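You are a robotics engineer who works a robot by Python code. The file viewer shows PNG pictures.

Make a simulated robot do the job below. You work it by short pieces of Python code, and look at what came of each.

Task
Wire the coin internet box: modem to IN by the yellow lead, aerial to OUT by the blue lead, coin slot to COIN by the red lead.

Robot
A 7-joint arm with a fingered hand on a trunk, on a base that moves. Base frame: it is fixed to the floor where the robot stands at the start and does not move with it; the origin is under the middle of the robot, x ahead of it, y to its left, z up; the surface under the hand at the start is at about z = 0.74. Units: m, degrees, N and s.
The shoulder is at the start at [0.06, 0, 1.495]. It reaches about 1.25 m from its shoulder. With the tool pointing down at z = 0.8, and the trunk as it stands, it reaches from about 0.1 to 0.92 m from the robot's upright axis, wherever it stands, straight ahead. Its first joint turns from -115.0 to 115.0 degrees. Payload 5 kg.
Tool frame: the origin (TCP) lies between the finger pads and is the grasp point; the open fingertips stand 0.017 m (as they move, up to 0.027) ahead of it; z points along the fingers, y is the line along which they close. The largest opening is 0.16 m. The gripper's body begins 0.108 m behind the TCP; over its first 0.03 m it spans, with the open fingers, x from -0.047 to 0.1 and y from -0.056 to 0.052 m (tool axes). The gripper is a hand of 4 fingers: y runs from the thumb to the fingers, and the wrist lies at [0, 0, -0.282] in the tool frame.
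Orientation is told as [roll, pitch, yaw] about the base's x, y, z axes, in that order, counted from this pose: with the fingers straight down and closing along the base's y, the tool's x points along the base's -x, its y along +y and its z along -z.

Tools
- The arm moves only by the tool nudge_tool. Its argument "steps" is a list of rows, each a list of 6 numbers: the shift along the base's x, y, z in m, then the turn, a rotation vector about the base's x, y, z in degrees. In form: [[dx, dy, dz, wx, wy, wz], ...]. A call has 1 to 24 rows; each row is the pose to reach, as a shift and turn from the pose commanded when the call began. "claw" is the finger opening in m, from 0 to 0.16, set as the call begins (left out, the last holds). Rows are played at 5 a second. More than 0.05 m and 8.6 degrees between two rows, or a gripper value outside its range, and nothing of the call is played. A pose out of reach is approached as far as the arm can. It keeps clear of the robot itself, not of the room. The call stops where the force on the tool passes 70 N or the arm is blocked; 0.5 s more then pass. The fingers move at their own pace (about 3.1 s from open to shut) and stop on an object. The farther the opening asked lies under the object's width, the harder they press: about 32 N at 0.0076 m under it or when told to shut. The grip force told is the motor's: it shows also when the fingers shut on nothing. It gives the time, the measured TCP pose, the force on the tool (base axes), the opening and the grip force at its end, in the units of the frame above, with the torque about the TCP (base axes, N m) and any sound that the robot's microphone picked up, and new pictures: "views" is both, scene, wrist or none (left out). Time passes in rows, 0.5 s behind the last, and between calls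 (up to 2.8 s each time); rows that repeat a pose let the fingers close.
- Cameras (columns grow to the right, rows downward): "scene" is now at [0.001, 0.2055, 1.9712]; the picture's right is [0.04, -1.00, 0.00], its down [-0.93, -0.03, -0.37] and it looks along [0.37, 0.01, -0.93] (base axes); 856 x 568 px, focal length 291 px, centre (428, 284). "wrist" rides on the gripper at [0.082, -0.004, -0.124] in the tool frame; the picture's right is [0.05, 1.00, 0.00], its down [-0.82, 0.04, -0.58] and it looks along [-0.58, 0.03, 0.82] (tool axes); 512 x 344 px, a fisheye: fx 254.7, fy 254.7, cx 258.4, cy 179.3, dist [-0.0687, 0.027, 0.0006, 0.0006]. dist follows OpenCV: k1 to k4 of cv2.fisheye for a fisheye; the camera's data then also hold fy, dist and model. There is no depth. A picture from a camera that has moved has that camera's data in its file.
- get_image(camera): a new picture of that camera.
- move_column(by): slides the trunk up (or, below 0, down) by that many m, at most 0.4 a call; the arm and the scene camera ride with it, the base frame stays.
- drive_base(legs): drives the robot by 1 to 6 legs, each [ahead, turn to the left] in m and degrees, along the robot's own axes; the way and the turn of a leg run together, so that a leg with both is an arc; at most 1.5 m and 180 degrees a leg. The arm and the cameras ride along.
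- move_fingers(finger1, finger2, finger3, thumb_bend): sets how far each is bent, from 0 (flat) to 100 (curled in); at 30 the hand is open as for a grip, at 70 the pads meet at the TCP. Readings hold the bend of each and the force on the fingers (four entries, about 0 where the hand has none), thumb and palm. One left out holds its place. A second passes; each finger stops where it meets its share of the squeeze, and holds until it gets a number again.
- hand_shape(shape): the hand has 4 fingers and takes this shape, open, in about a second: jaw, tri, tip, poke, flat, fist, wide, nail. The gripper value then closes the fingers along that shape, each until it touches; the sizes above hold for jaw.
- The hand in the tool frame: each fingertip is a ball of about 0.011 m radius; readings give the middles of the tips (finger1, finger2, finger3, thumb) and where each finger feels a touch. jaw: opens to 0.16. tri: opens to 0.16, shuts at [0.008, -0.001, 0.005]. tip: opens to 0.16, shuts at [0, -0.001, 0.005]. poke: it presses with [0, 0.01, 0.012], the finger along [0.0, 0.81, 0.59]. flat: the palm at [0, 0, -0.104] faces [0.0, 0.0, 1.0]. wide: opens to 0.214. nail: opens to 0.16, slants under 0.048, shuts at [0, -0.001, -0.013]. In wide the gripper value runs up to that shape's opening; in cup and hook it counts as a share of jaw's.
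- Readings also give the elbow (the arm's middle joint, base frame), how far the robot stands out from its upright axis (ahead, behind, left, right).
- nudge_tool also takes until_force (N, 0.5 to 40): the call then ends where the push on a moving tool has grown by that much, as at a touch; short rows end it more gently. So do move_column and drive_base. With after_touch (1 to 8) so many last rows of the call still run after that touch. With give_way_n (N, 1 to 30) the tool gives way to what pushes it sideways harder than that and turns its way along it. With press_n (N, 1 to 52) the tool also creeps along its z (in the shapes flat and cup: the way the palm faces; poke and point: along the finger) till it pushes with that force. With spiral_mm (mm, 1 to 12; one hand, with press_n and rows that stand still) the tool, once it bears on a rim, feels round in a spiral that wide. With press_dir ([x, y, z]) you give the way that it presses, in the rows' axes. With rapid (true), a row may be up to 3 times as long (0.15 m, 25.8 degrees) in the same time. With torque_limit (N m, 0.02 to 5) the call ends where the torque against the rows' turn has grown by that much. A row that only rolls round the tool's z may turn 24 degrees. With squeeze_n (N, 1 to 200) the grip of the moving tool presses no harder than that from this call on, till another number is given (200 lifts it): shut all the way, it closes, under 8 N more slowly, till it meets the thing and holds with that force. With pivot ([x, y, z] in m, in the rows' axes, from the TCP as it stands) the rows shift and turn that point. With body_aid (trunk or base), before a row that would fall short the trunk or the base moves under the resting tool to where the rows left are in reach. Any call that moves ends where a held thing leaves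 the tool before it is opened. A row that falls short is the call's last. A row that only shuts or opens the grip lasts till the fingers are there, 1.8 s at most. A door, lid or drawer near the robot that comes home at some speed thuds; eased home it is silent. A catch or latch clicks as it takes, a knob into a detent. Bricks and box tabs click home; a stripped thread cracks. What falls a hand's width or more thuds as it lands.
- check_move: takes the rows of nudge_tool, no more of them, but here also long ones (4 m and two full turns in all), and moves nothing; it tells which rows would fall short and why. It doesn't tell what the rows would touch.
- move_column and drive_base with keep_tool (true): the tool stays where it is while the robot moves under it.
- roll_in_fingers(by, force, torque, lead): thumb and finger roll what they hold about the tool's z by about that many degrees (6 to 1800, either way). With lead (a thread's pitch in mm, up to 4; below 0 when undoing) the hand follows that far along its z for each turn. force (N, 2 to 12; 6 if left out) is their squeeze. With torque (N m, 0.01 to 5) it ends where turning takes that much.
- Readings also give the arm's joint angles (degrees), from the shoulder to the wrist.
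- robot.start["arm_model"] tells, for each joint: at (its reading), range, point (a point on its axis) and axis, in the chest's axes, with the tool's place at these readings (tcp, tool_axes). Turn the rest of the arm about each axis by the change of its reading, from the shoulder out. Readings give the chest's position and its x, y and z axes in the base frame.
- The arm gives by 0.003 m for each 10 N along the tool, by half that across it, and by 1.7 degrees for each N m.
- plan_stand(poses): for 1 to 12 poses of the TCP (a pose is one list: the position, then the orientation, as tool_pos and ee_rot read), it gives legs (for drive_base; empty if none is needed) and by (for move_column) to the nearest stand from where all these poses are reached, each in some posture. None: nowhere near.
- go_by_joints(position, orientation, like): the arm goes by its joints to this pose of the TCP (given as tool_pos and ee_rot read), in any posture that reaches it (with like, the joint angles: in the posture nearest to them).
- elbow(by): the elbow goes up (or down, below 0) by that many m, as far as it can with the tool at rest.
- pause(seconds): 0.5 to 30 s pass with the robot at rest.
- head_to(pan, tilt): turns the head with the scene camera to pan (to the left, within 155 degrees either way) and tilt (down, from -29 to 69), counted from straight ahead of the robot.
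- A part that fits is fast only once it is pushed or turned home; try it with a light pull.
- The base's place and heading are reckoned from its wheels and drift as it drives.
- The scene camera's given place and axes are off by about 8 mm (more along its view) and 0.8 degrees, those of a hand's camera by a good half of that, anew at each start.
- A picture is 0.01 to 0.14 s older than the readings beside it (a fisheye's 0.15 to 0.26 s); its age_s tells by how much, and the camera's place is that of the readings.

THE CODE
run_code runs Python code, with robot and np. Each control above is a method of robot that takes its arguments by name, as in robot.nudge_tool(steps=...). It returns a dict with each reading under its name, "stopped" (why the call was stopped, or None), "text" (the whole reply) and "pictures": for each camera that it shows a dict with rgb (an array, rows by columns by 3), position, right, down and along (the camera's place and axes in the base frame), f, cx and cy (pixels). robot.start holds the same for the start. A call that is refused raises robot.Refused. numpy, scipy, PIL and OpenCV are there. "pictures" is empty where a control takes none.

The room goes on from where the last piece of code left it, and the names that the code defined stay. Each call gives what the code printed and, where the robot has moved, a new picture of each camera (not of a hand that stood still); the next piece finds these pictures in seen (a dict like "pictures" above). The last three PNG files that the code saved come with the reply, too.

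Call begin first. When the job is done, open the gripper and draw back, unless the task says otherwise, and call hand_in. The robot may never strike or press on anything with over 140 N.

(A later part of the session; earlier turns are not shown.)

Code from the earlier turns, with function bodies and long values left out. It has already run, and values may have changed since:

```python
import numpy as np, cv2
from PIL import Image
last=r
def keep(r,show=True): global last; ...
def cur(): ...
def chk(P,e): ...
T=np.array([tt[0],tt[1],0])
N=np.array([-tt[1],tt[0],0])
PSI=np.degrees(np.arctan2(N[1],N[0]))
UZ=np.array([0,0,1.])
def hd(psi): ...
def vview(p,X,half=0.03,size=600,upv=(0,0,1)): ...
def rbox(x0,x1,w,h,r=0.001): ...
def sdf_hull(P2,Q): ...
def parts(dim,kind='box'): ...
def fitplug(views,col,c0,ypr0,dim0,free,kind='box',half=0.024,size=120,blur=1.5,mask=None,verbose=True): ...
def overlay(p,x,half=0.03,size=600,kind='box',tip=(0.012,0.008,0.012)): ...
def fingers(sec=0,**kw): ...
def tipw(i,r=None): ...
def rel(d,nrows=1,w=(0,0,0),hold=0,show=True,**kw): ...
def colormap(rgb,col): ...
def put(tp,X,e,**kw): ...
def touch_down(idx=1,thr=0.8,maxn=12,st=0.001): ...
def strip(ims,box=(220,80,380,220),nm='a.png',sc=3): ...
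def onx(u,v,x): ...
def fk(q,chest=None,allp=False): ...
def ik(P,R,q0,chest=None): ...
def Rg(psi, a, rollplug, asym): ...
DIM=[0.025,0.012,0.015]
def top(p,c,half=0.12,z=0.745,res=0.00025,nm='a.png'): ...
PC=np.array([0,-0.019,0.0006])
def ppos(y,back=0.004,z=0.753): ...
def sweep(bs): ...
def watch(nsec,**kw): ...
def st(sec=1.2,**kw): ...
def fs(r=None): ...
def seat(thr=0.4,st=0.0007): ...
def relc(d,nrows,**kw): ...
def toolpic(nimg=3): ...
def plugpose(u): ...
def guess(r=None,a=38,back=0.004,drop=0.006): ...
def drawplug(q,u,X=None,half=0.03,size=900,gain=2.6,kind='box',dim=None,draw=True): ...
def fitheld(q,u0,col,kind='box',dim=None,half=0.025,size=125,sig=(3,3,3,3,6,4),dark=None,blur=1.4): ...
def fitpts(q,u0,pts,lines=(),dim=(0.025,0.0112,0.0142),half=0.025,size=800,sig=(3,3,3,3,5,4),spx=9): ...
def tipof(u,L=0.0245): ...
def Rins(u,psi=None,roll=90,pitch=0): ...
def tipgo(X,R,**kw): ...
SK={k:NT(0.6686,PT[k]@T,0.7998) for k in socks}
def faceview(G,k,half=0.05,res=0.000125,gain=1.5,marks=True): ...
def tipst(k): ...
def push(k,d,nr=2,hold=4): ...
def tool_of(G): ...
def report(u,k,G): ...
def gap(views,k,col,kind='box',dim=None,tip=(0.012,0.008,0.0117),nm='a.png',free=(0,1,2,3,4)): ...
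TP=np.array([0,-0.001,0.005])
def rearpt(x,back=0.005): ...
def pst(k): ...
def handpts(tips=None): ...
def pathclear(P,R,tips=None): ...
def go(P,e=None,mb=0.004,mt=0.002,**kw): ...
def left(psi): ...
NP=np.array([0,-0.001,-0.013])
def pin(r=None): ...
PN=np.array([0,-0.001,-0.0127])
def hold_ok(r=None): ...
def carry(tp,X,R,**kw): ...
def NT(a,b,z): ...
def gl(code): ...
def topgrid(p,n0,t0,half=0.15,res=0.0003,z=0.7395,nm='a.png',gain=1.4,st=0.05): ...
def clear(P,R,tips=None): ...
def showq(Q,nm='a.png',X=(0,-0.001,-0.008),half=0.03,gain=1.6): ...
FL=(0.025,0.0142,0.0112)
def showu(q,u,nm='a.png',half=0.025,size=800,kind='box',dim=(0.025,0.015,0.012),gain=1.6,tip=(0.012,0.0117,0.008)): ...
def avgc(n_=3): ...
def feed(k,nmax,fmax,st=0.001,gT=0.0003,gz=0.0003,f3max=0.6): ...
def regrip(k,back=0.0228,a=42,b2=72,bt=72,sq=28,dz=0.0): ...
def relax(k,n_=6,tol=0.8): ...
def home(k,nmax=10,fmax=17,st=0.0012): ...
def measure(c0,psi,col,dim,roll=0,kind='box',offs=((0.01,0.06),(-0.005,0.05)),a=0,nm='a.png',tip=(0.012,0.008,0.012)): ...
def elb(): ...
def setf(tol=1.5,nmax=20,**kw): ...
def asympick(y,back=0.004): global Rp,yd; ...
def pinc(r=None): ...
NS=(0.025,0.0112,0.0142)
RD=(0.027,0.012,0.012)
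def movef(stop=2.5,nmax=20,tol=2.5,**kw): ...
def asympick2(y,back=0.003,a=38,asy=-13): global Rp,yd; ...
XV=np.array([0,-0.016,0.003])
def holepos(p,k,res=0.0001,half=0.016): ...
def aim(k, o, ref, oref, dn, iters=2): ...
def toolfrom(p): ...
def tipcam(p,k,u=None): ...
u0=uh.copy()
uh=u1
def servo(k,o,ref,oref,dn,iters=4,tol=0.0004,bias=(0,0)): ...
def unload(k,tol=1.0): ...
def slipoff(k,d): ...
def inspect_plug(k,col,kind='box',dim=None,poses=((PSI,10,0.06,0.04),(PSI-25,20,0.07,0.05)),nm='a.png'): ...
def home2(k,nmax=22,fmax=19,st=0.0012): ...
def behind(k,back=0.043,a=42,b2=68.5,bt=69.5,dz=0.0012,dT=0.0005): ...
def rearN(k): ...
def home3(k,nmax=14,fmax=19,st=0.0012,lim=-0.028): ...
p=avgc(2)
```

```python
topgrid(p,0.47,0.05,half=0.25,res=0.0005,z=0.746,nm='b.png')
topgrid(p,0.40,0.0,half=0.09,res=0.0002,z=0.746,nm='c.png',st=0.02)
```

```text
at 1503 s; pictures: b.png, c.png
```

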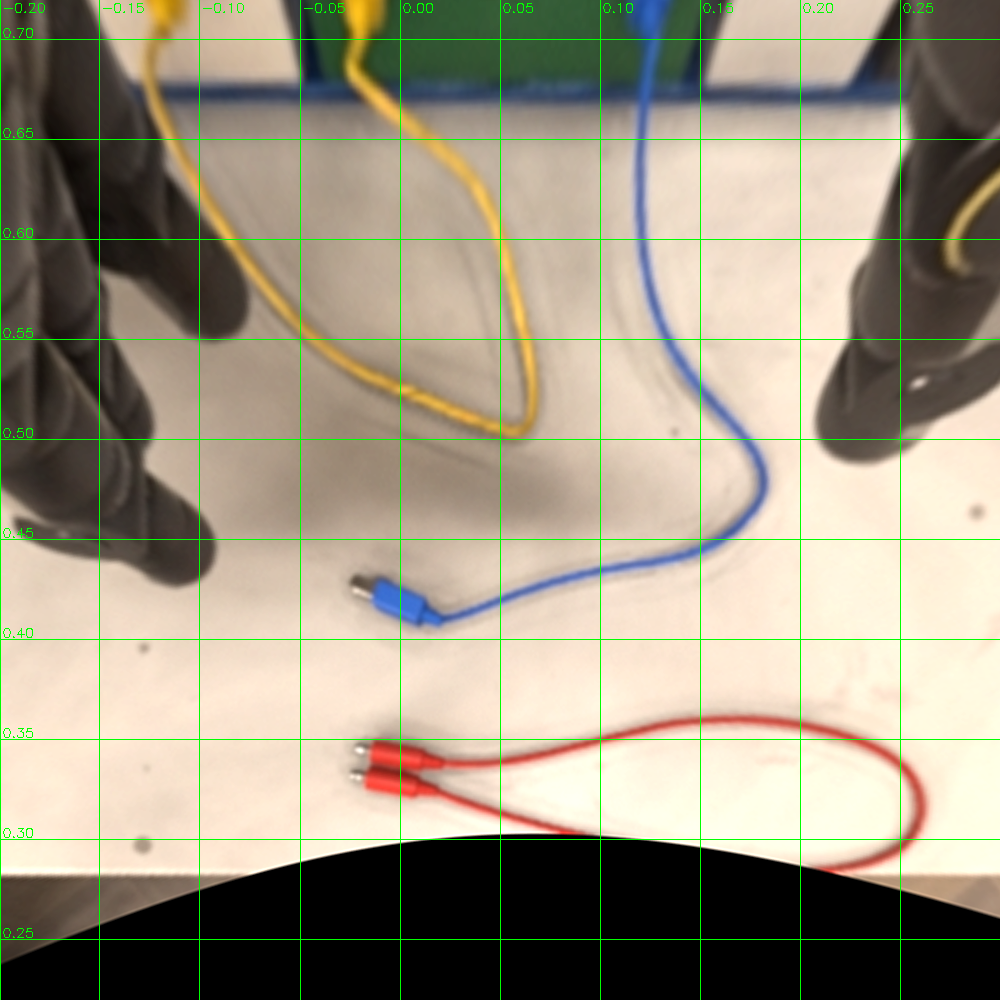

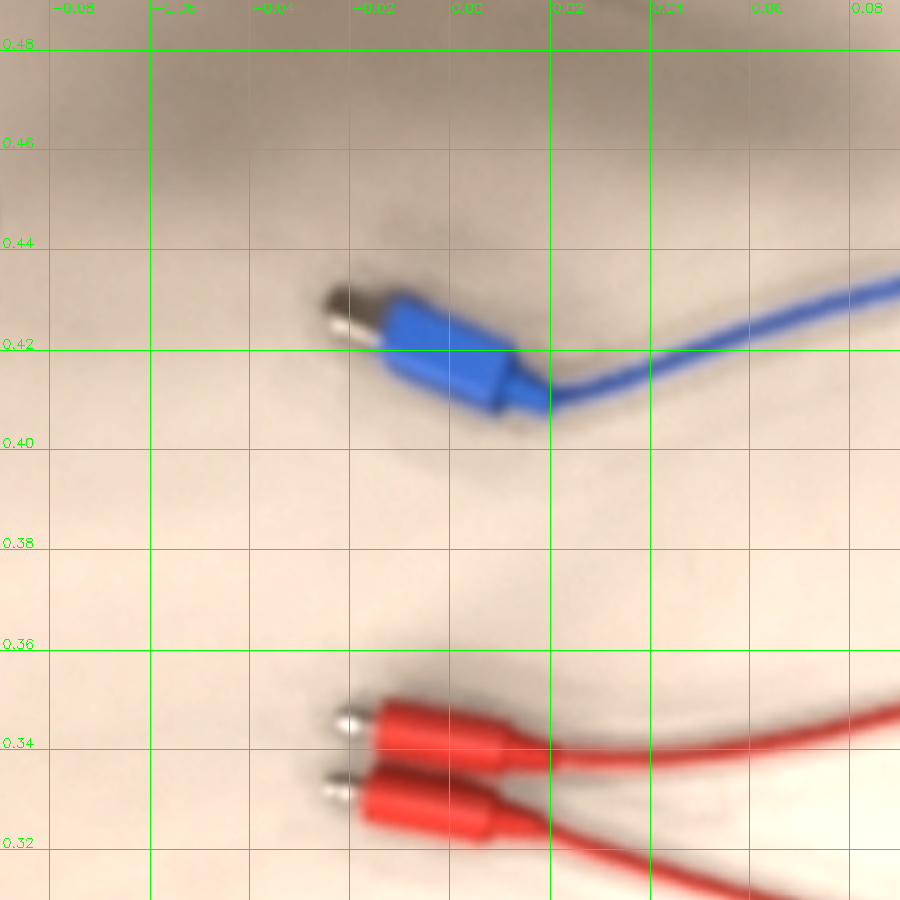

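```python
print(robot.hand_shape(shape='tip')['fingertips']); keep(robot.pause(seconds=1),False); fs(); print(last['fingertips'])
rel([0,0,0],hold=3,show=False,claw=0.06); fs()
y,V=measure(NT(0.419,0.0,0.747),106,'blue',DIM)
print(y[:3]@N,y[:3]@T); elb()
```

```text
[[0.0294, 0.1228, -0.0118], [0.0005, 0.091, 0.0059], [-0.03, 0.1217, -0.0119], [0.0006, -0.0921, 0.0051]]
 bend [1.0, 30.0, 1.0, 29.0] ff [0.0, 0.0, 0.0, 0.0, 0.0, 0.0] f2 [0.0005 0.091  0.0059] th [ 0.0006 -0.0921  0.0051] dist 0.1831 ang 0.3 touch None gf 0.0 F [-0.9, -0.7, -0.4]
[[0.0299, 0.1247, -0.0154], [0.0005, 0.091, 0.0059], [-0.0299, 0.1247, -0.0143], [0.0006, -0.0921, 0.0051]]
 bend [1.0, 55.0, 2.0, 55.0] ff [0.0, 0.0, 0.0, 0.1, 0.0, 0.1] f2 [-0.0001  0.0399  0.0065] th [-0.0003 -0.0424  0.0039] dist 0.0823 ang 1.8 touch None gf 0.0 F [0.4, 0.5, 0.4]
fit c [331.1717 255.4394 747.    ] ypr [103.5975   0.       0.    ] dim [25. 12. 15.] rms 0.11811292067993152
418.2391497738667 0.031137943187502817
elbow N,T,z 0.387 -0.242 1.467 joints [-63.8, 74.4, -33.7, 119.0, -74.1, -33.9, -71.2]
at 1513 s; pictures: scene, wrist, a.png
```

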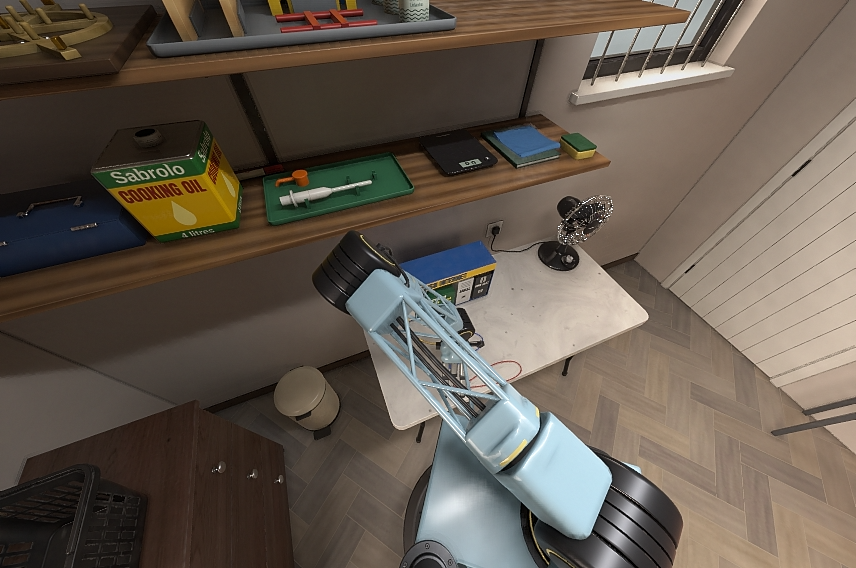

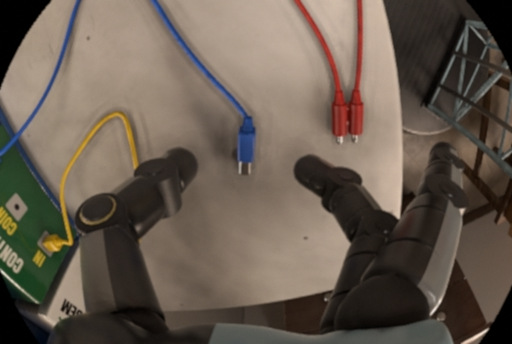

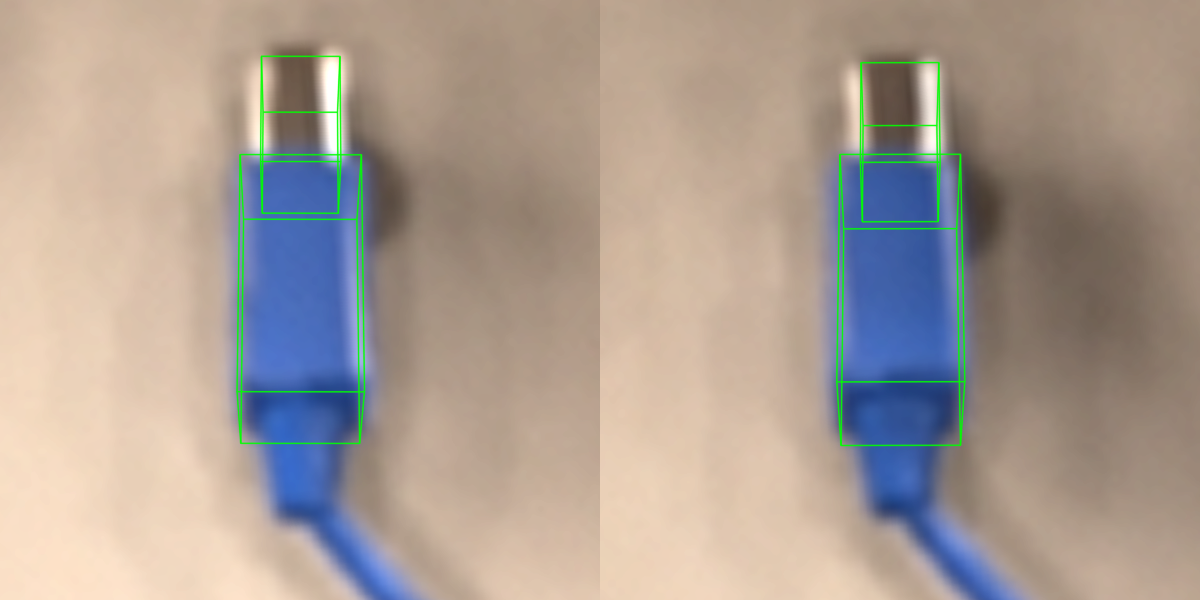

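```python
c0=y[:3]/1000
go(c0+left(104)*0.0+UZ*0.05-left(104)*(-0.03),Rg(104,0,0,-20),show=False); keep(robot.pause(seconds=0.6),False); V.append(avgc(2))
go(c0+UZ*0.05+hd(104)*0.0-left(104)*0.02,Rg(104-50,10,0,0),show=False); keep(robot.pause(seconds=0.6),False); V.append(avgc(2))
for dim,z in (([0.025,0.0112,0.0142],0.7466),([0.025,0.0142,0.0112],0.7451)):
    cc=c0.copy(); cc[2]=z
    a_=fitplug(V,'blue',cc,[104,0,0],dim,[0,1,3])
a2=fitplug(V,'blue',c0,[104,0,0],[0.025,0.013,0.013],[0,1,2,3,6,7,8])
Image.fromarray(np.hstack([overlay(p,a2,size=450) for p in V])).save('a.png')
Image.fromarray(np.hstack([np.clip(vview(p,c0,0.03,450)*1.5,0,255).astype(np.uint8) for p in V])).save('b.png')
```

```text
fit c [331.1002 256.112  746.6   ] ypr [103.6849   0.       0.    ] dim [25.  11.2 14.2] rms 0.21986475755235205
fit c [331.2419 257.4266 745.1   ] ypr [102.6517   0.       0.    ] dim [25.  14.2 11.2] rms 0.2627745063566684
fit c [331.023  255.8544 747.7808] ypr [103.8791   0.       0.    ] dim [23.8861 11.9172 14.2474] rms 0.19676444146374325
at 1518 s; pictures: scene, wrist, a.png, b.png
```

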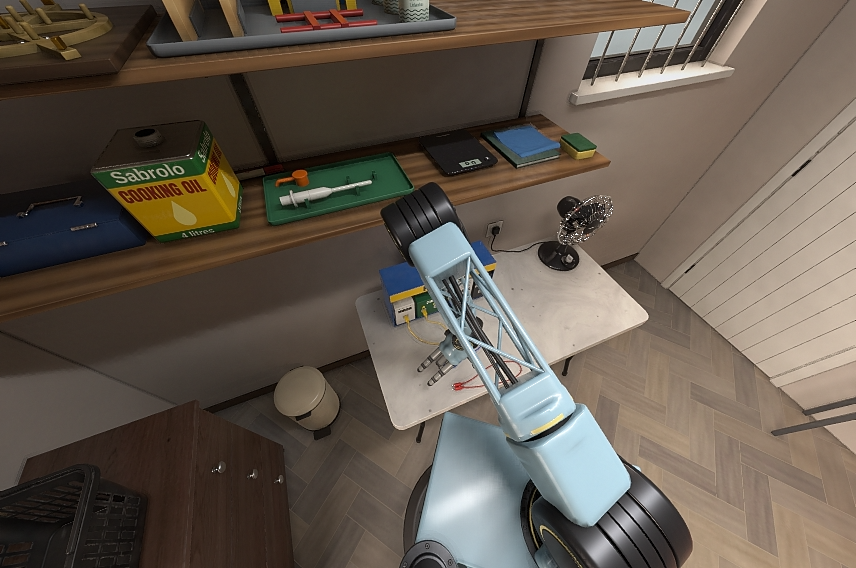

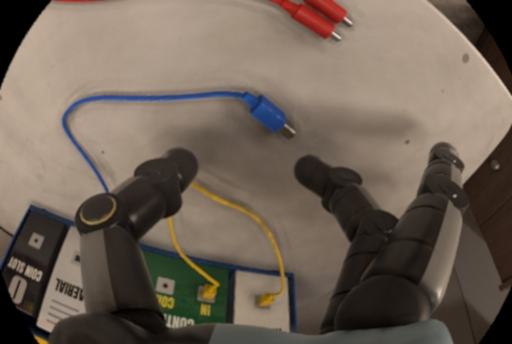

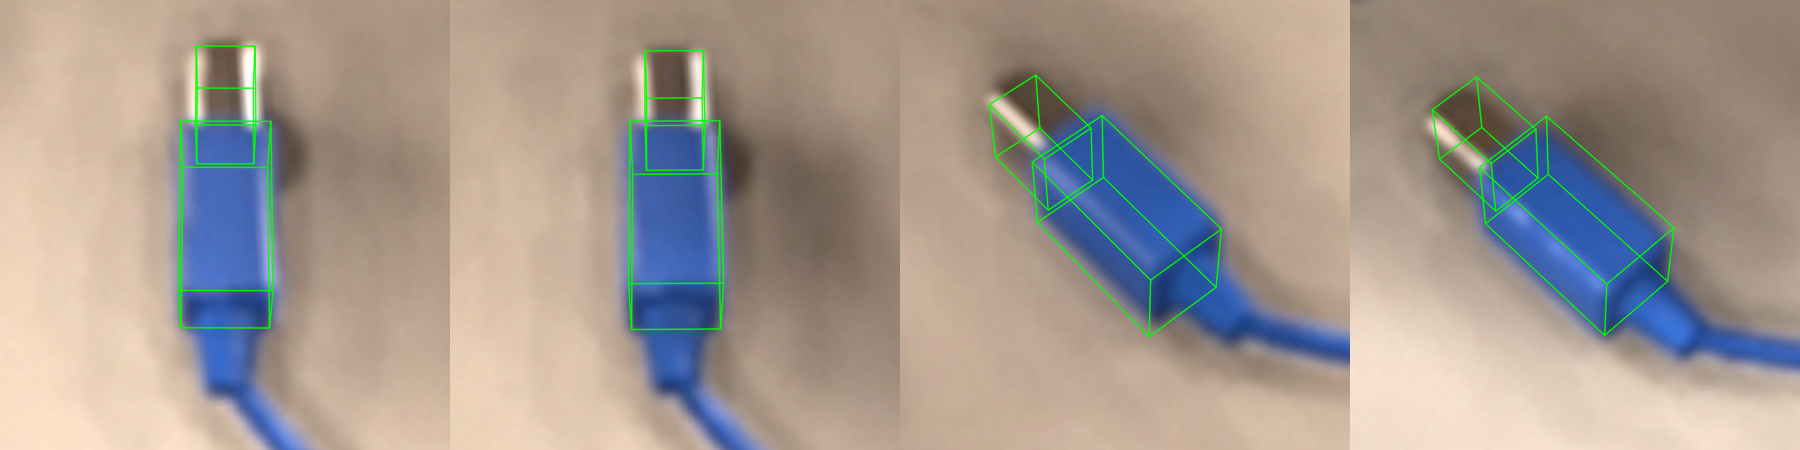

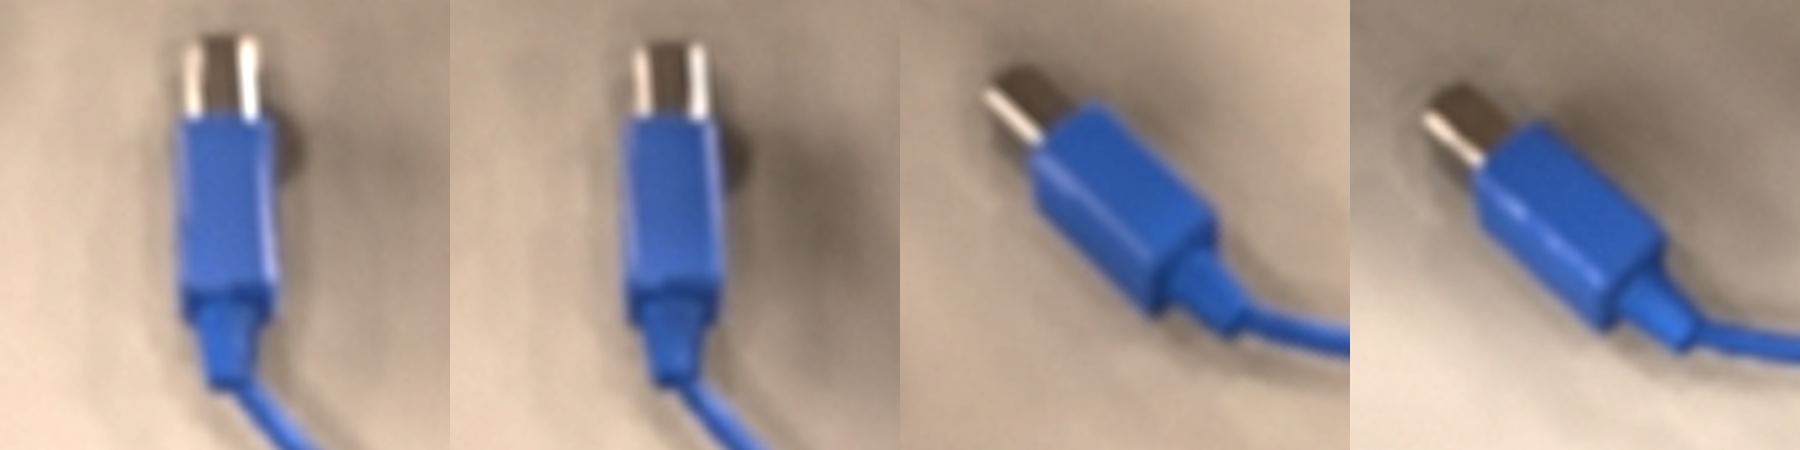

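```python
y=np.array([331.1,255.9,747,103.8,0,0,25,12,15.])
Rp=Rg(y[3],0,0,0); X=ppos(y,0.002,z=0.752)
put(TP,X+UZ*0.03,Rp,show=False,claw=0.028); rel([0,0,0],hold=4,show=False); fs()
r=put(TP,X+UZ*0.003,Rp,step=0.006,until_force=2.5,show=False,mt=-0.003); print(r['stopped']); fs()
seat()
rel(UZ*0.0012,1,hold=2,show=False); fs()
q1=toolpic(2)
rel([0,0,0],hold=10,show=False,claw=0.0,squeeze_n=3); fs(); print([tipw(i) for i in (1,3)])
q2=toolpic(2)
showq([q1,q2],X=(0,-0.001,0.005),half=0.04)
```

```text
bend [3.0, 63.0, 2.0, 63.0] ff [0.1, 0.1, 0.0, 0.0, 0.0, 0.0] f2 [-0.0007  0.0244  0.0056] th [-0.0005 -0.0258  0.0043] dist 0.0502 ang 1.5 touch None gf 0.0 F [-1.0, -0.2, -0.9]
None
 bend [3.0, 63.0, 2.0, 63.0] ff [0.0, 0.0, 0.0, 0.1, 0.0, 0.0] f2 [-0.0007  0.0244  0.0056] th [-0.0005 -0.0258  0.0043] dist 0.0502 ang 1.5 touch None gf 0.1 F [0.3, 0.2, 0.1]
 bend [3.0, 63.0, 2.0, 63.0] ff [0.0, 1.7, 0.0, 0.0, 1.9, 0.1] f2 [0.     0.0248 0.0062] th [-0.0005 -0.0258  0.0043] dist 0.0506 ang 2.2 touch [None, [-0.002, 0.0237, 0.019], None, [-0.0016, -0.0287, 0.018]] gf 0.1 F [-0.8, 1.2, 3.3]
  balls [array([0.3058, 0.2484, 0.753 ]), array([0.3548, 0.2609, 0.7549])]
 bend [3.0, 63.0, 2.0, 64.0] ff [0.1, 0.0, 0.0, 0.1, 1.0, 0.1] f2 [0.     0.0248 0.0062] th [-0.0005 -0.0258  0.0043] dist 0.0506 ang 2.2 touch [None, None, None, [-0.0024, -0.0289, 0.0179]] gf 0.1 F [0.0, 0.6, 1.5]
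 bend [14.0, 68.0, 14.0, 67.0] ff [0.0, 3.2, 0.1, 0.0, 4.7, 0.0] f2 [-0.0006  0.0136  0.0057] th [ 0.0002 -0.0183  0.0036] dist 0.032 ang 3.8 touch [None, [0.0, 0.006, 0.0056], None, [-0.0015, -0.0111, 0.0082]] gf 2.9 F [1.6, 0.2, 1.9]
[array([0.3159, 0.2501, 0.7527]), array([0.3471, 0.2569, 0.7548])]
at 1528 s; pictures: scene, wrist, a.png
```

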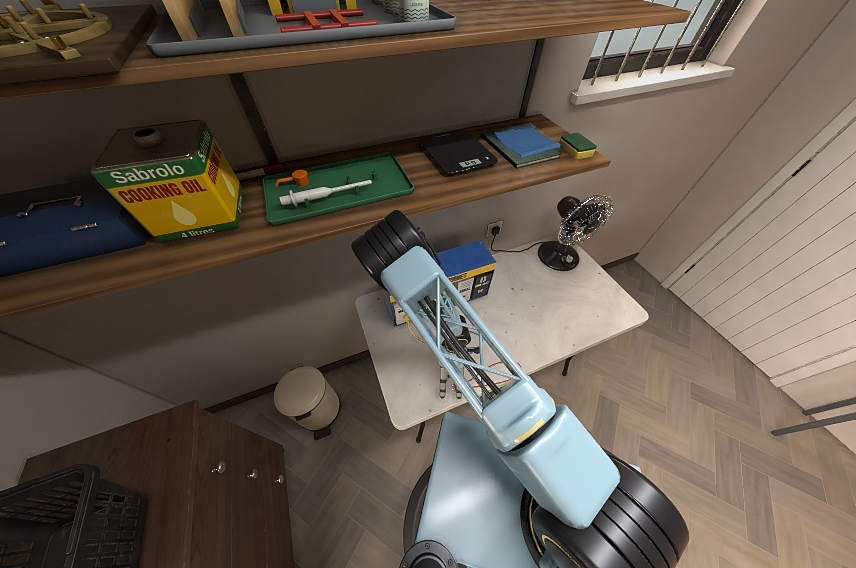

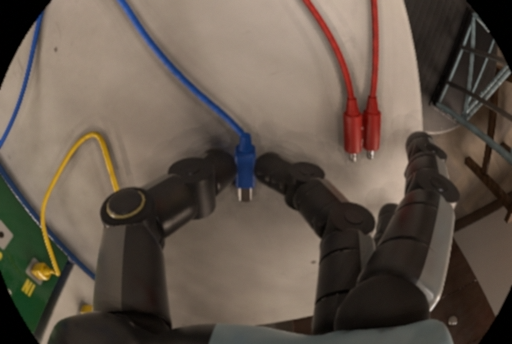

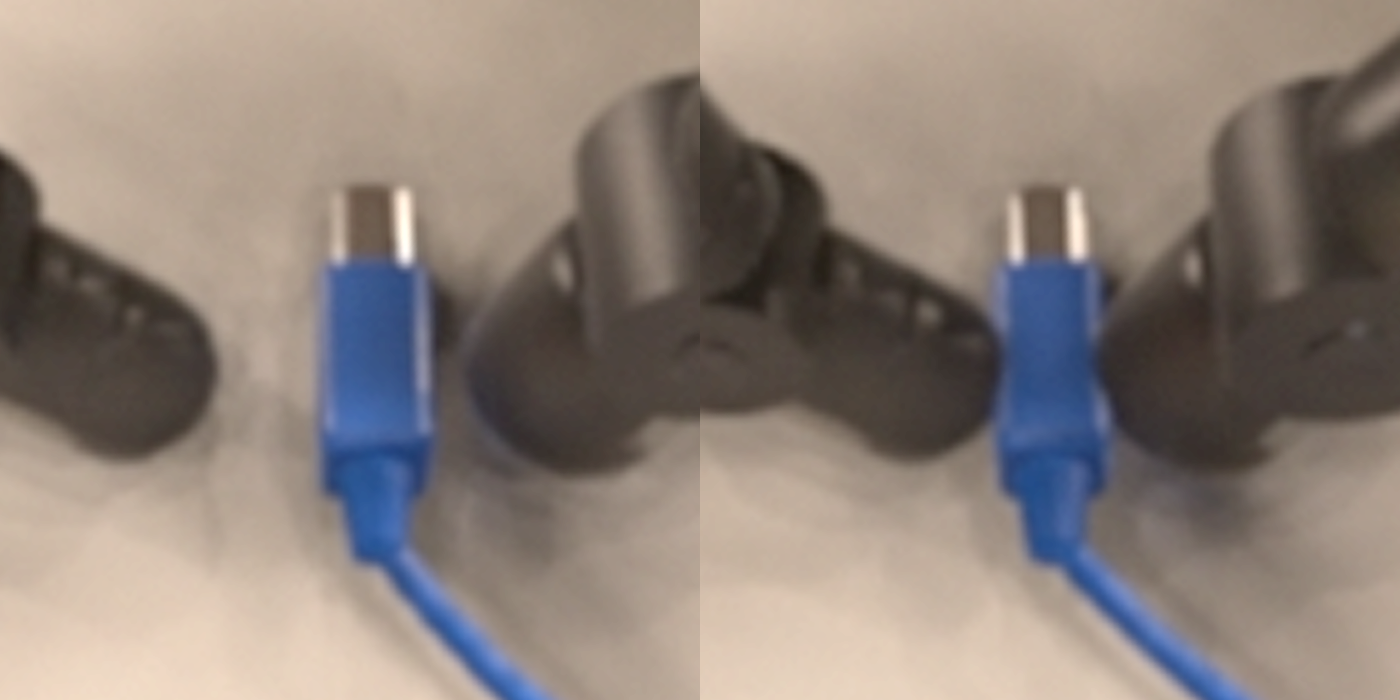

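```python
P0=cur()[0]
relc(UZ*0.0035,3,show=False)
X1=NT(0.388,-0.052,0)+UZ*(cur()[0]+cur()[1]@TP)[2]
carry(TP,X1,Rg(110,0,0,0),step=0.008,astep=2,show=False,mt=-0.003); fs()
q1=toolpic(2)
rel(-UZ*0.002,2,show=False); fs()
for i in range(6):
    if last['contact_force'][2]>1.0: break
    rel(-UZ*0.0006,1,hold=1,show=False); fs()
rel([0,0,0],hold=4,show=False,squeeze_n=1); fs()
rel([0,0,0],hold=5,show=False,claw=0.028); fs()
q2=toolpic(2)
rel(UZ*0.04,4,show=False)
showq([q1,q2],X=(0,-0.001,0.005),half=0.04)
```

```text
bend [14.0, 68.0, 14.0, 67.0] ff [0.1, 3.4, 0.1, 0.0, 3.3, 0.0] f2 [0.0005 0.0151 0.006 ] th [ 0.0002 -0.0183  0.0036] dist 0.0335 ang 4.1 touch [None, [-0.0005, 0.0059, 0.0058], None, [-0.0002, -0.0072, 0.0054]] gf 2.5 F [0.5, 0.4, 0.5]
 bend [14.0, 68.0, 14.0, 67.0] ff [0.0, 3.2, 0.1, 0.0, 3.4, 0.1] f2 [0.0005 0.0151 0.006 ] th [ 0.0002 -0.0183  0.0036] dist 0.0335 ang 4.1 touch [None, [0.0001, 0.0064, 0.0068], None, [0.0001, -0.0068, 0.0048]] gf 3.2 F [0.1, 0.0, -0.5]
 bend [14.0, 68.0, 14.0, 67.0] ff [0.1, 3.3, 0.0, 0.0, 3.3, 0.0] f2 [0.0005 0.0151 0.006 ] th [ 0.0002 -0.0183  0.0036] dist 0.0335 ang 4.1 touch [None, [0.0, 0.0068, 0.0055], None, [0.0005, -0.0072, 0.0045]] gf 3.1 F [0.4, 0.5, -0.2]
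 bend [14.0, 68.0, 14.0, 67.0] ff [0.0, 3.3, 0.0, 0.0, 3.3, 0.0] f2 [0.0005 0.0151 0.006 ] th [ 0.0002 -0.0183  0.0036] dist 0.0335 ang 4.1 touch [None, [-0.0004, 0.0062, 0.0056], None, [0.0003, -0.0069, 0.0048]] gf 2.6 F [0.3, 0.5, -0.1]
 bend [14.0, 68.0, 14.0, 67.0] ff [0.1, 3.3, 0.1, 0.0, 3.2, 0.1] f2 [0.0005 0.0151 0.006 ] th [ 0.0002 -0.0183  0.0036] dist 0.0335 ang 4.1 touch [None, [0.0001, 0.0068, 0.0064], None, [0.0007, -0.0071, 0.0044]] gf 3.2 F [-0.7, -0.7, -0.6]
 bend [14.0, 68.0, 14.0, 67.0] ff [0.1, 3.3, 0.0, 0.0, 3.5, 0.0] f2 [0.0005 0.0151 0.006 ] th [ 0.0002 -0.0183  0.0036] dist 0.0335 ang 4.1 touch [None, [0.0005, 0.0066, 0.0066], None, [0.0002, -0.0071, 0.0052]] gf 3.5 F [-0.8, 0.3, 0.0]
 bend [14.0, 68.0, 14.0, 67.0] ff [0.0, 3.6, 0.0, 0.0, 6.4, 0.0] f2 [0.0005 0.0151 0.006 ] th [ 0.0002 -0.0183  0.0036] dist 0.0335 ang 4.1 touch [None, [-0.0005, 0.006, 0.0063], None, [0.0028, -0.0134, 0.0102]] gf 2.8 F [0.0, 0.1, 2.9]
 bend [6.0, 68.0, 8.0, 68.0] ff [0.1, 2.5, 0.0, 0.1, 5.6, 0.0] f2 [-0.0003  0.0149  0.006 ] th [ 0.0002 -0.0183  0.0036] dist 0.0333 ang 4.1 touch [None, [-0.0003, 0.0058, 0.0064], None, [0.003, -0.013, 0.0114]] gf 0.8 F [-0.1, -0.3, 3.2]
 bend [5.0, 64.0, 4.0, 62.0] ff [0.0, 0.0, 0.1, 0.1, 1.4, 0.0] f2 [0.0001 0.0231 0.0052] th [ 0.0008 -0.0294  0.0041] dist 0.0525 ang 1.2 touch [None, None, None, [0.0068, -0.0335, 0.0192]] gf 1.1 F [0.9, 0.7, 1.2]
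at 1539 s; pictures: scene, wrist, a.png
```

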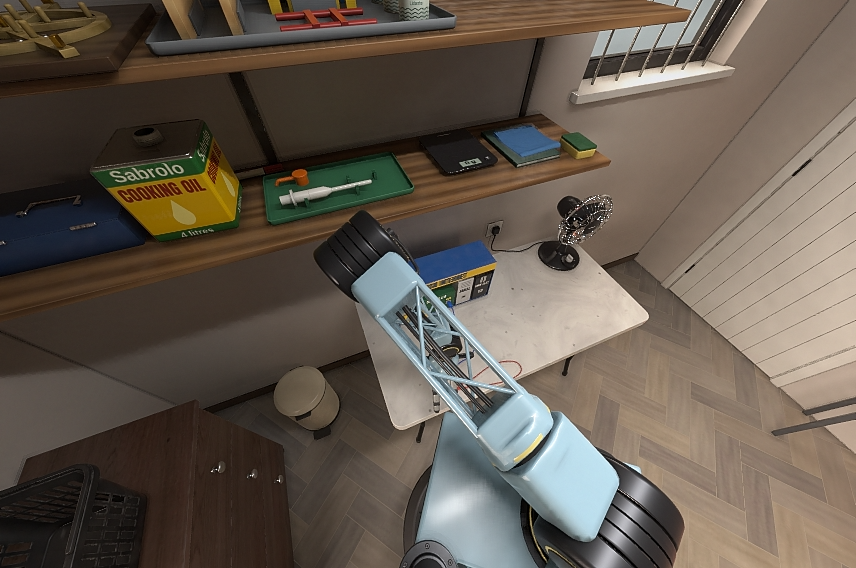

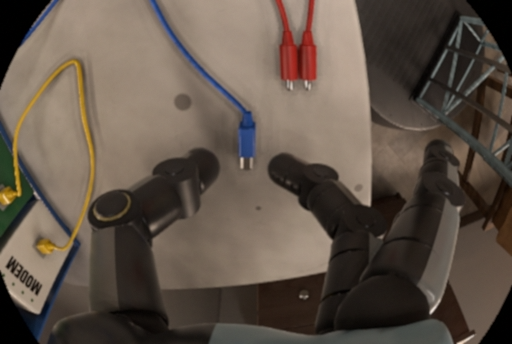

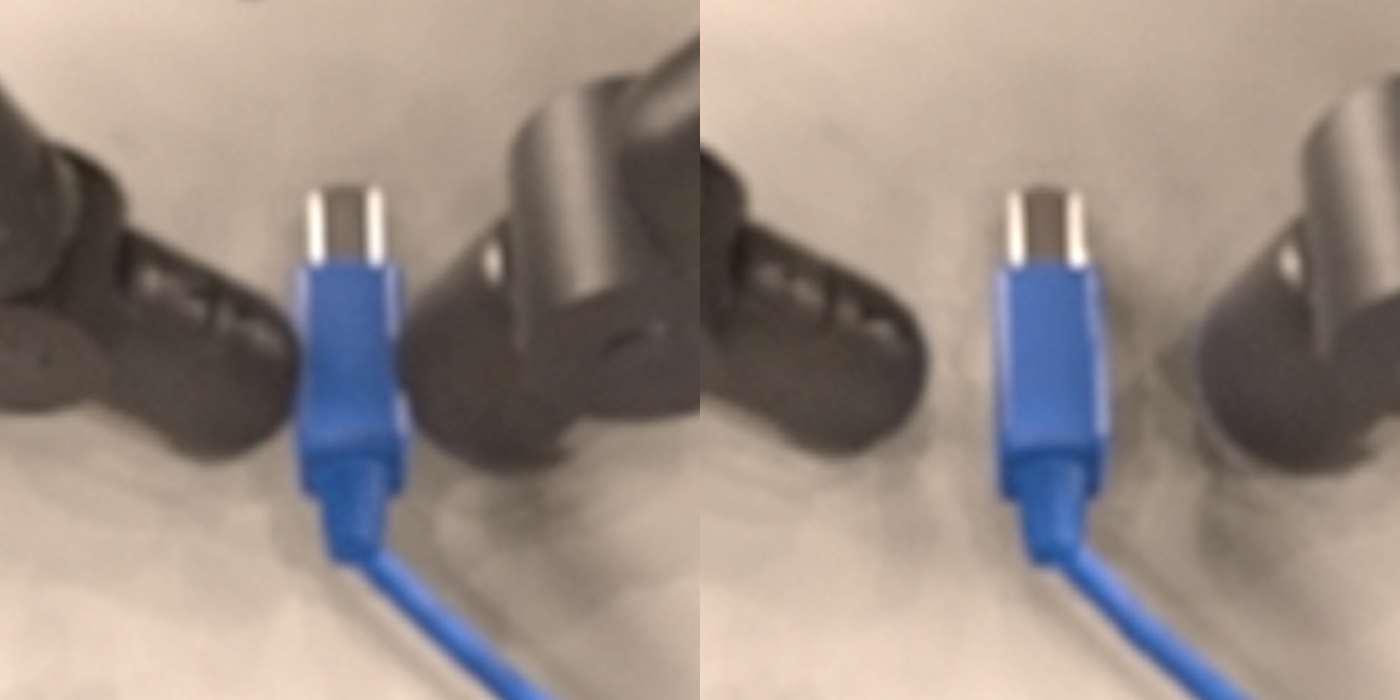

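```python
y,V=measure(NT(0.389,-0.054,0.747),110,'blue',DIM)
print(y[:3]@N,y[:3]@T)
u_=np.array([3,-15,4,-9,44,0.])
R_=Rins(u_,roll=90); P_=SK['aerial']-R_@tipof(u_); print(P_@N,P_@T,P_[2]); chk(P_,R_)
rel(UZ*0.02,2,show=False)
Q=asympick2(y)
showq(Q,X=XV)
```

```text
fit c [274.0348 279.4551 747.    ] ypr [112.3426   0.       0.    ] dim [25. 12. 15.] rms 0.12694410112698218
387.6683817114459 -53.88372605516854
0.6451436231667464 0.18722796923221602 0.8152410629690879
every row is in reach
fingertips at the last pose, as now bent (base frame): [[0.595, 0.254, 0.939], [0.626, 0.257, 0.838], [0.654, 0.247, 0.94], [0.625, 0.246, 0.787]]
setf 9 calls
 bend [0.0, 76.0, 100.0, 54.0] ff [0.0, 0.0, 0.0, 0.1, 0.1, 0.0] f2 [ 0.0004 -0.0016 -0.0032] th [ 0.0002 -0.0445  0.0042] dist 0.0435 ang -9.8 touch None gf 0.0 F [0.2, 0.6, 0.1]
elbow N,T,z 0.436 -0.085 1.372 joints [-43.7, 84.8, -22.5, 124.5, -51.0, -75.0, -115.3]
None
 bend [0.0, 76.0, 100.0, 54.0] ff [0.1, 0.1, 0.0, 0.0, 0.1, 0.0] f2 [ 0.0004 -0.0016 -0.0032] th [ 0.0002 -0.0445  0.0042] dist 0.0435 ang -9.8 touch None gf 0.1 F [0.4, -0.2, 0.8]
 bend [0.0, 76.0, 100.0, 54.0] ff [0.2, 0.1, 0.0, 0.1, 1.7, 0.0] f2 [ 0.0004 -0.0016 -0.0032] th [ 0.0002 -0.0445  0.0042] dist 0.0435 ang -9.8 touch [None, None, None, [0.008, -0.0516, 0.0184]] gf 0.6 F [0.5, 0.3, 2.4]
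[array([0.257 , 0.2698, 0.7521]), array([0.2977, 0.2851, 0.7545])] [274.0348 279.4551 747.    ]
bend [0.0, 76.0, 100.0, 60.0] ff [0.0, 4.8, 0.1, 0.1, 10.4, 0.0] tips [[0.0299, 0.1258, -0.0153], [-0.0001, -0.0006, -0.0037], [-0.0301, -0.0247, -0.0536], [0.0, -0.0325, 0.0037]] w 0.1477 gf 7.2
 bend [0.0, 76.0, 100.0, 60.0] ff [0.0, 4.8, 0.1, 0.1, 10.4, 0.0] f2 [-0.0001 -0.0006 -0.0037] th [ 0.     -0.0325  0.0037] dist 0.0327 ang -13.1 touch [None, [-0.0001, -0.0083, -0.0008], None, [0.0032, -0.0294, 0.0106]] gf 7.2 F [0.4, 0.7, 5.4]
      [array([0.2599, 0.2718, 0.7547]), array([0.2902, 0.2842, 0.755 ])]
at 1567 s; pictures: scene, wrist, a.png
```

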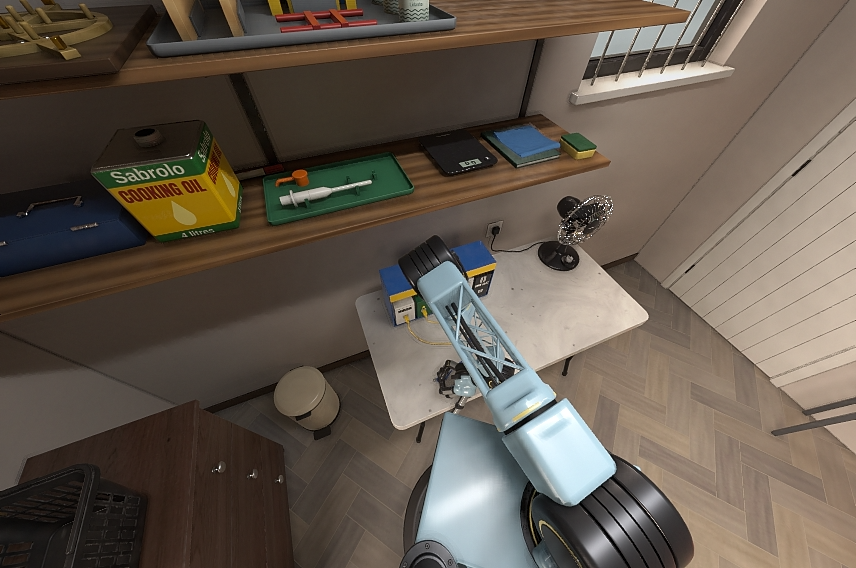

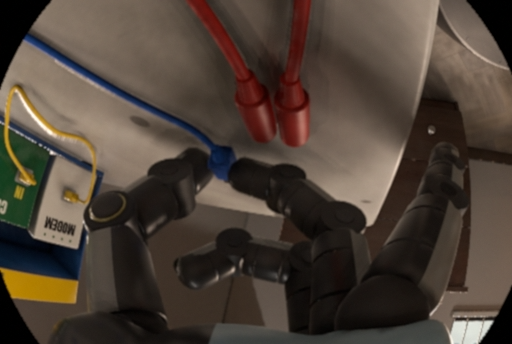

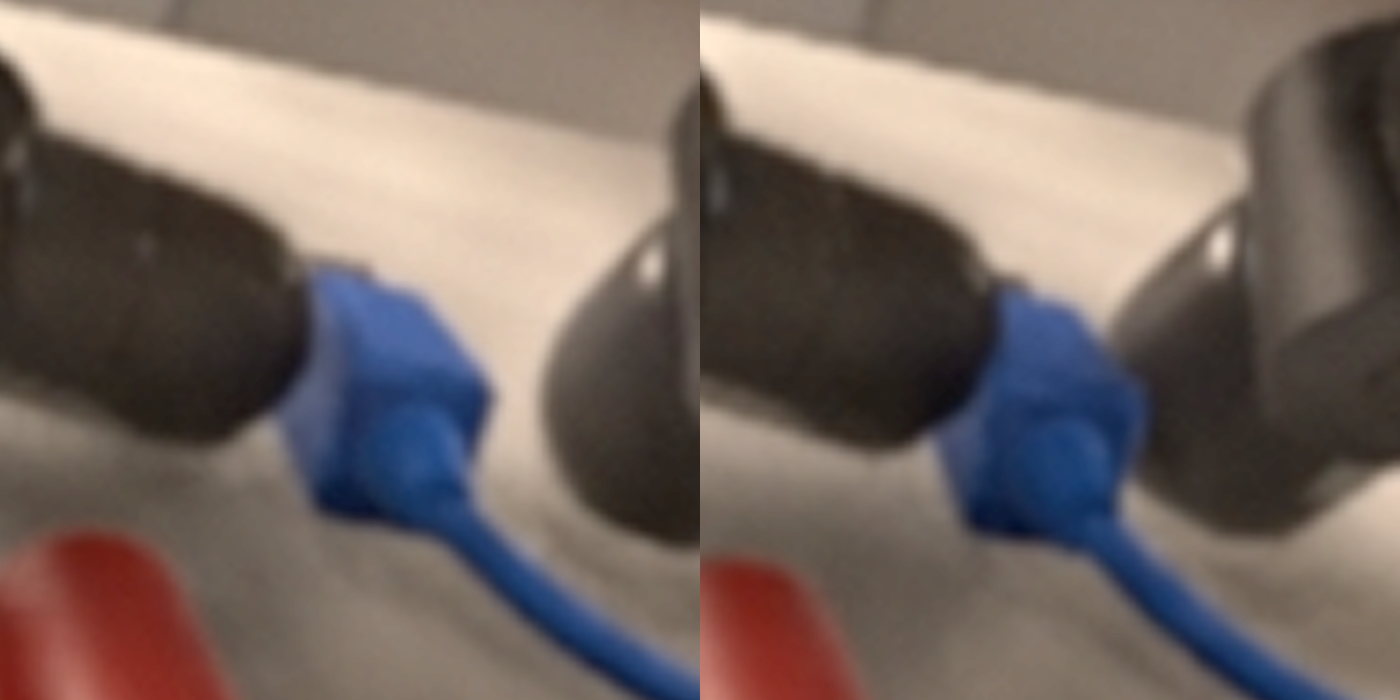

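```python
relc(UZ*0.004,3,show=False); rel([0,0,0],hold=2,show=False); fs()
relc(UZ*0.03,5,show=False)
q1=toolpic(2)
rel([0,0,0],hold=2,show=False,squeeze_n=22); fs()
fingers(0.6,finger2=78); fs()
q2=toolpic(3)
showq([q1,q2],X=XV)
u0=guess(a=44); print(u0); showu(q2,u0,nm='b.png',dim=NS,tip=(0.012,0.008,0.0117))
```

```text
Traceback (most recent call last):
  File "code191", line 1, in <module>
    relc(UZ*0.004,3,show=False); rel([0,0,0],hold=2,show=False); fs()
    ~~~~^^^^^^^^^^^^^^^^^^^^^^^
  File "code51", line 5, in relc
    r=go(tgt,None,step=np.linalg.norm(d)/nrows+1e-9,**kw); fs()
  File "code75", line 28, in go
    if b[0]<mb or tb[0]<mt: raise RuntimeError('too near: box %s table %s'%(b,tb))
                            ^^^^^^^^^^^^^^^^^^^^^^^^^^^^^^^^^^^^^^^^^^^^^^^^^^^^^^
RuntimeError: too near: box (0.2408, 'thk') table (-0.0024, 'dip1')
at 1567 s; pictures: none, as the robot has not moved
```

```python
relc(UZ*0.004,3,show=False,mt=-0.01); rel([0,0,0],hold=2,show=False); fs()
relc(UZ*0.03,5,show=False,mt=-0.01)
q1=toolpic(2)
rel([0,0,0],hold=2,show=False,squeeze_n=22); fs()
fingers(0.6,finger2=78); fs()
q2=toolpic(3)
showq([q1,q2],X=XV)
u0=guess(a=44); print(u0); showu(q2,u0,nm='b.png',dim=NS,tip=(0.012,0.008,0.0117))
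```

```text
bend [0.0, 76.0, 100.0, 59.0] ff [0.1, 4.9, 0.0, 0.1, 4.7, 0.1] f2 [-0.0004 -0.0015 -0.0023] th [-0.0005 -0.0333  0.0027] dist 0.0322 ang -8.9 touch [None, [0.0004, -0.0099, -0.0009], None, [0.0, -0.023, 0.0026]] gf 4.8 F [0.5, 0.0, -1.0]
 bend [0.0, 76.0, 100.0, 60.0] ff [0.0, 5.2, 0.0, 0.1, 5.2, 0.1] f2 [ 0.0004 -0.0024 -0.0033] th [ 0.0006 -0.033   0.0044] dist 0.0316 ang -14.1 touch [None, [-0.0001, -0.0089, -0.0013], None, [0.0, -0.023, 0.0008]] gf 5.0 F [0.6, -0.1, -0.5]
 bend [0.0, 76.0, 100.0, 60.0] ff [0.0, 5.2, 0.0, 0.0, 5.2, 0.1] f2 [ 0.0004 -0.0024 -0.0033] th [ 0.0006 -0.033   0.0044] dist 0.0316 ang -14.1 touch [None, [-0.0009, -0.01, -0.0005], None, [-0.0007, -0.0232, 0.0015]] gf 4.8 F [0.3, -0.8, 0.0]
 bend [0.0, 76.0, 100.0, 60.0] ff [0.0, 2.8, 0.0, 0.0, 2.8, 0.0] f2 [ 0.0004 -0.0024 -0.0033] th [ 0.0003 -0.0342  0.0051] dist 0.0329 ang -14.8 touch [None, [0.0005, -0.0103, 0.0], None, [0.0003, -0.0231, 0.0021]] gf 2.4 F [0.1, -0.9, 0.2]
bend [0.0, 76.0, 100.0, 59.0] ff [0.1, 7.4, 0.0, 0.0, 7.4, 0.0] tips [[0.0299, 0.1258, -0.0153], [-0.0003, -0.003, -0.0034], [-0.0301, -0.0247, -0.0536], [0.0, -0.0322, 0.0018]] w 0.1464 gf 7.6
 bend [0.0, 76.0, 100.0, 59.0] ff [0.1, 7.4, 0.0, 0.0, 7.4, 0.0] f2 [-0.0003 -0.003  -0.0034] th [ 0.     -0.0322  0.0018] dist 0.0297 ang -10.1 touch [None, [0.0009, -0.0112, 0.0011], None, [0.0022, -0.0227, 0.0019]] gf 7.6 F [0.0, 0.0, 0.1]
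[  1.2906 -15.7721   6.0808 -10.0975  44.       0.    ]
at 1573 s; pictures: scene, wrist, a.png, b.png
```

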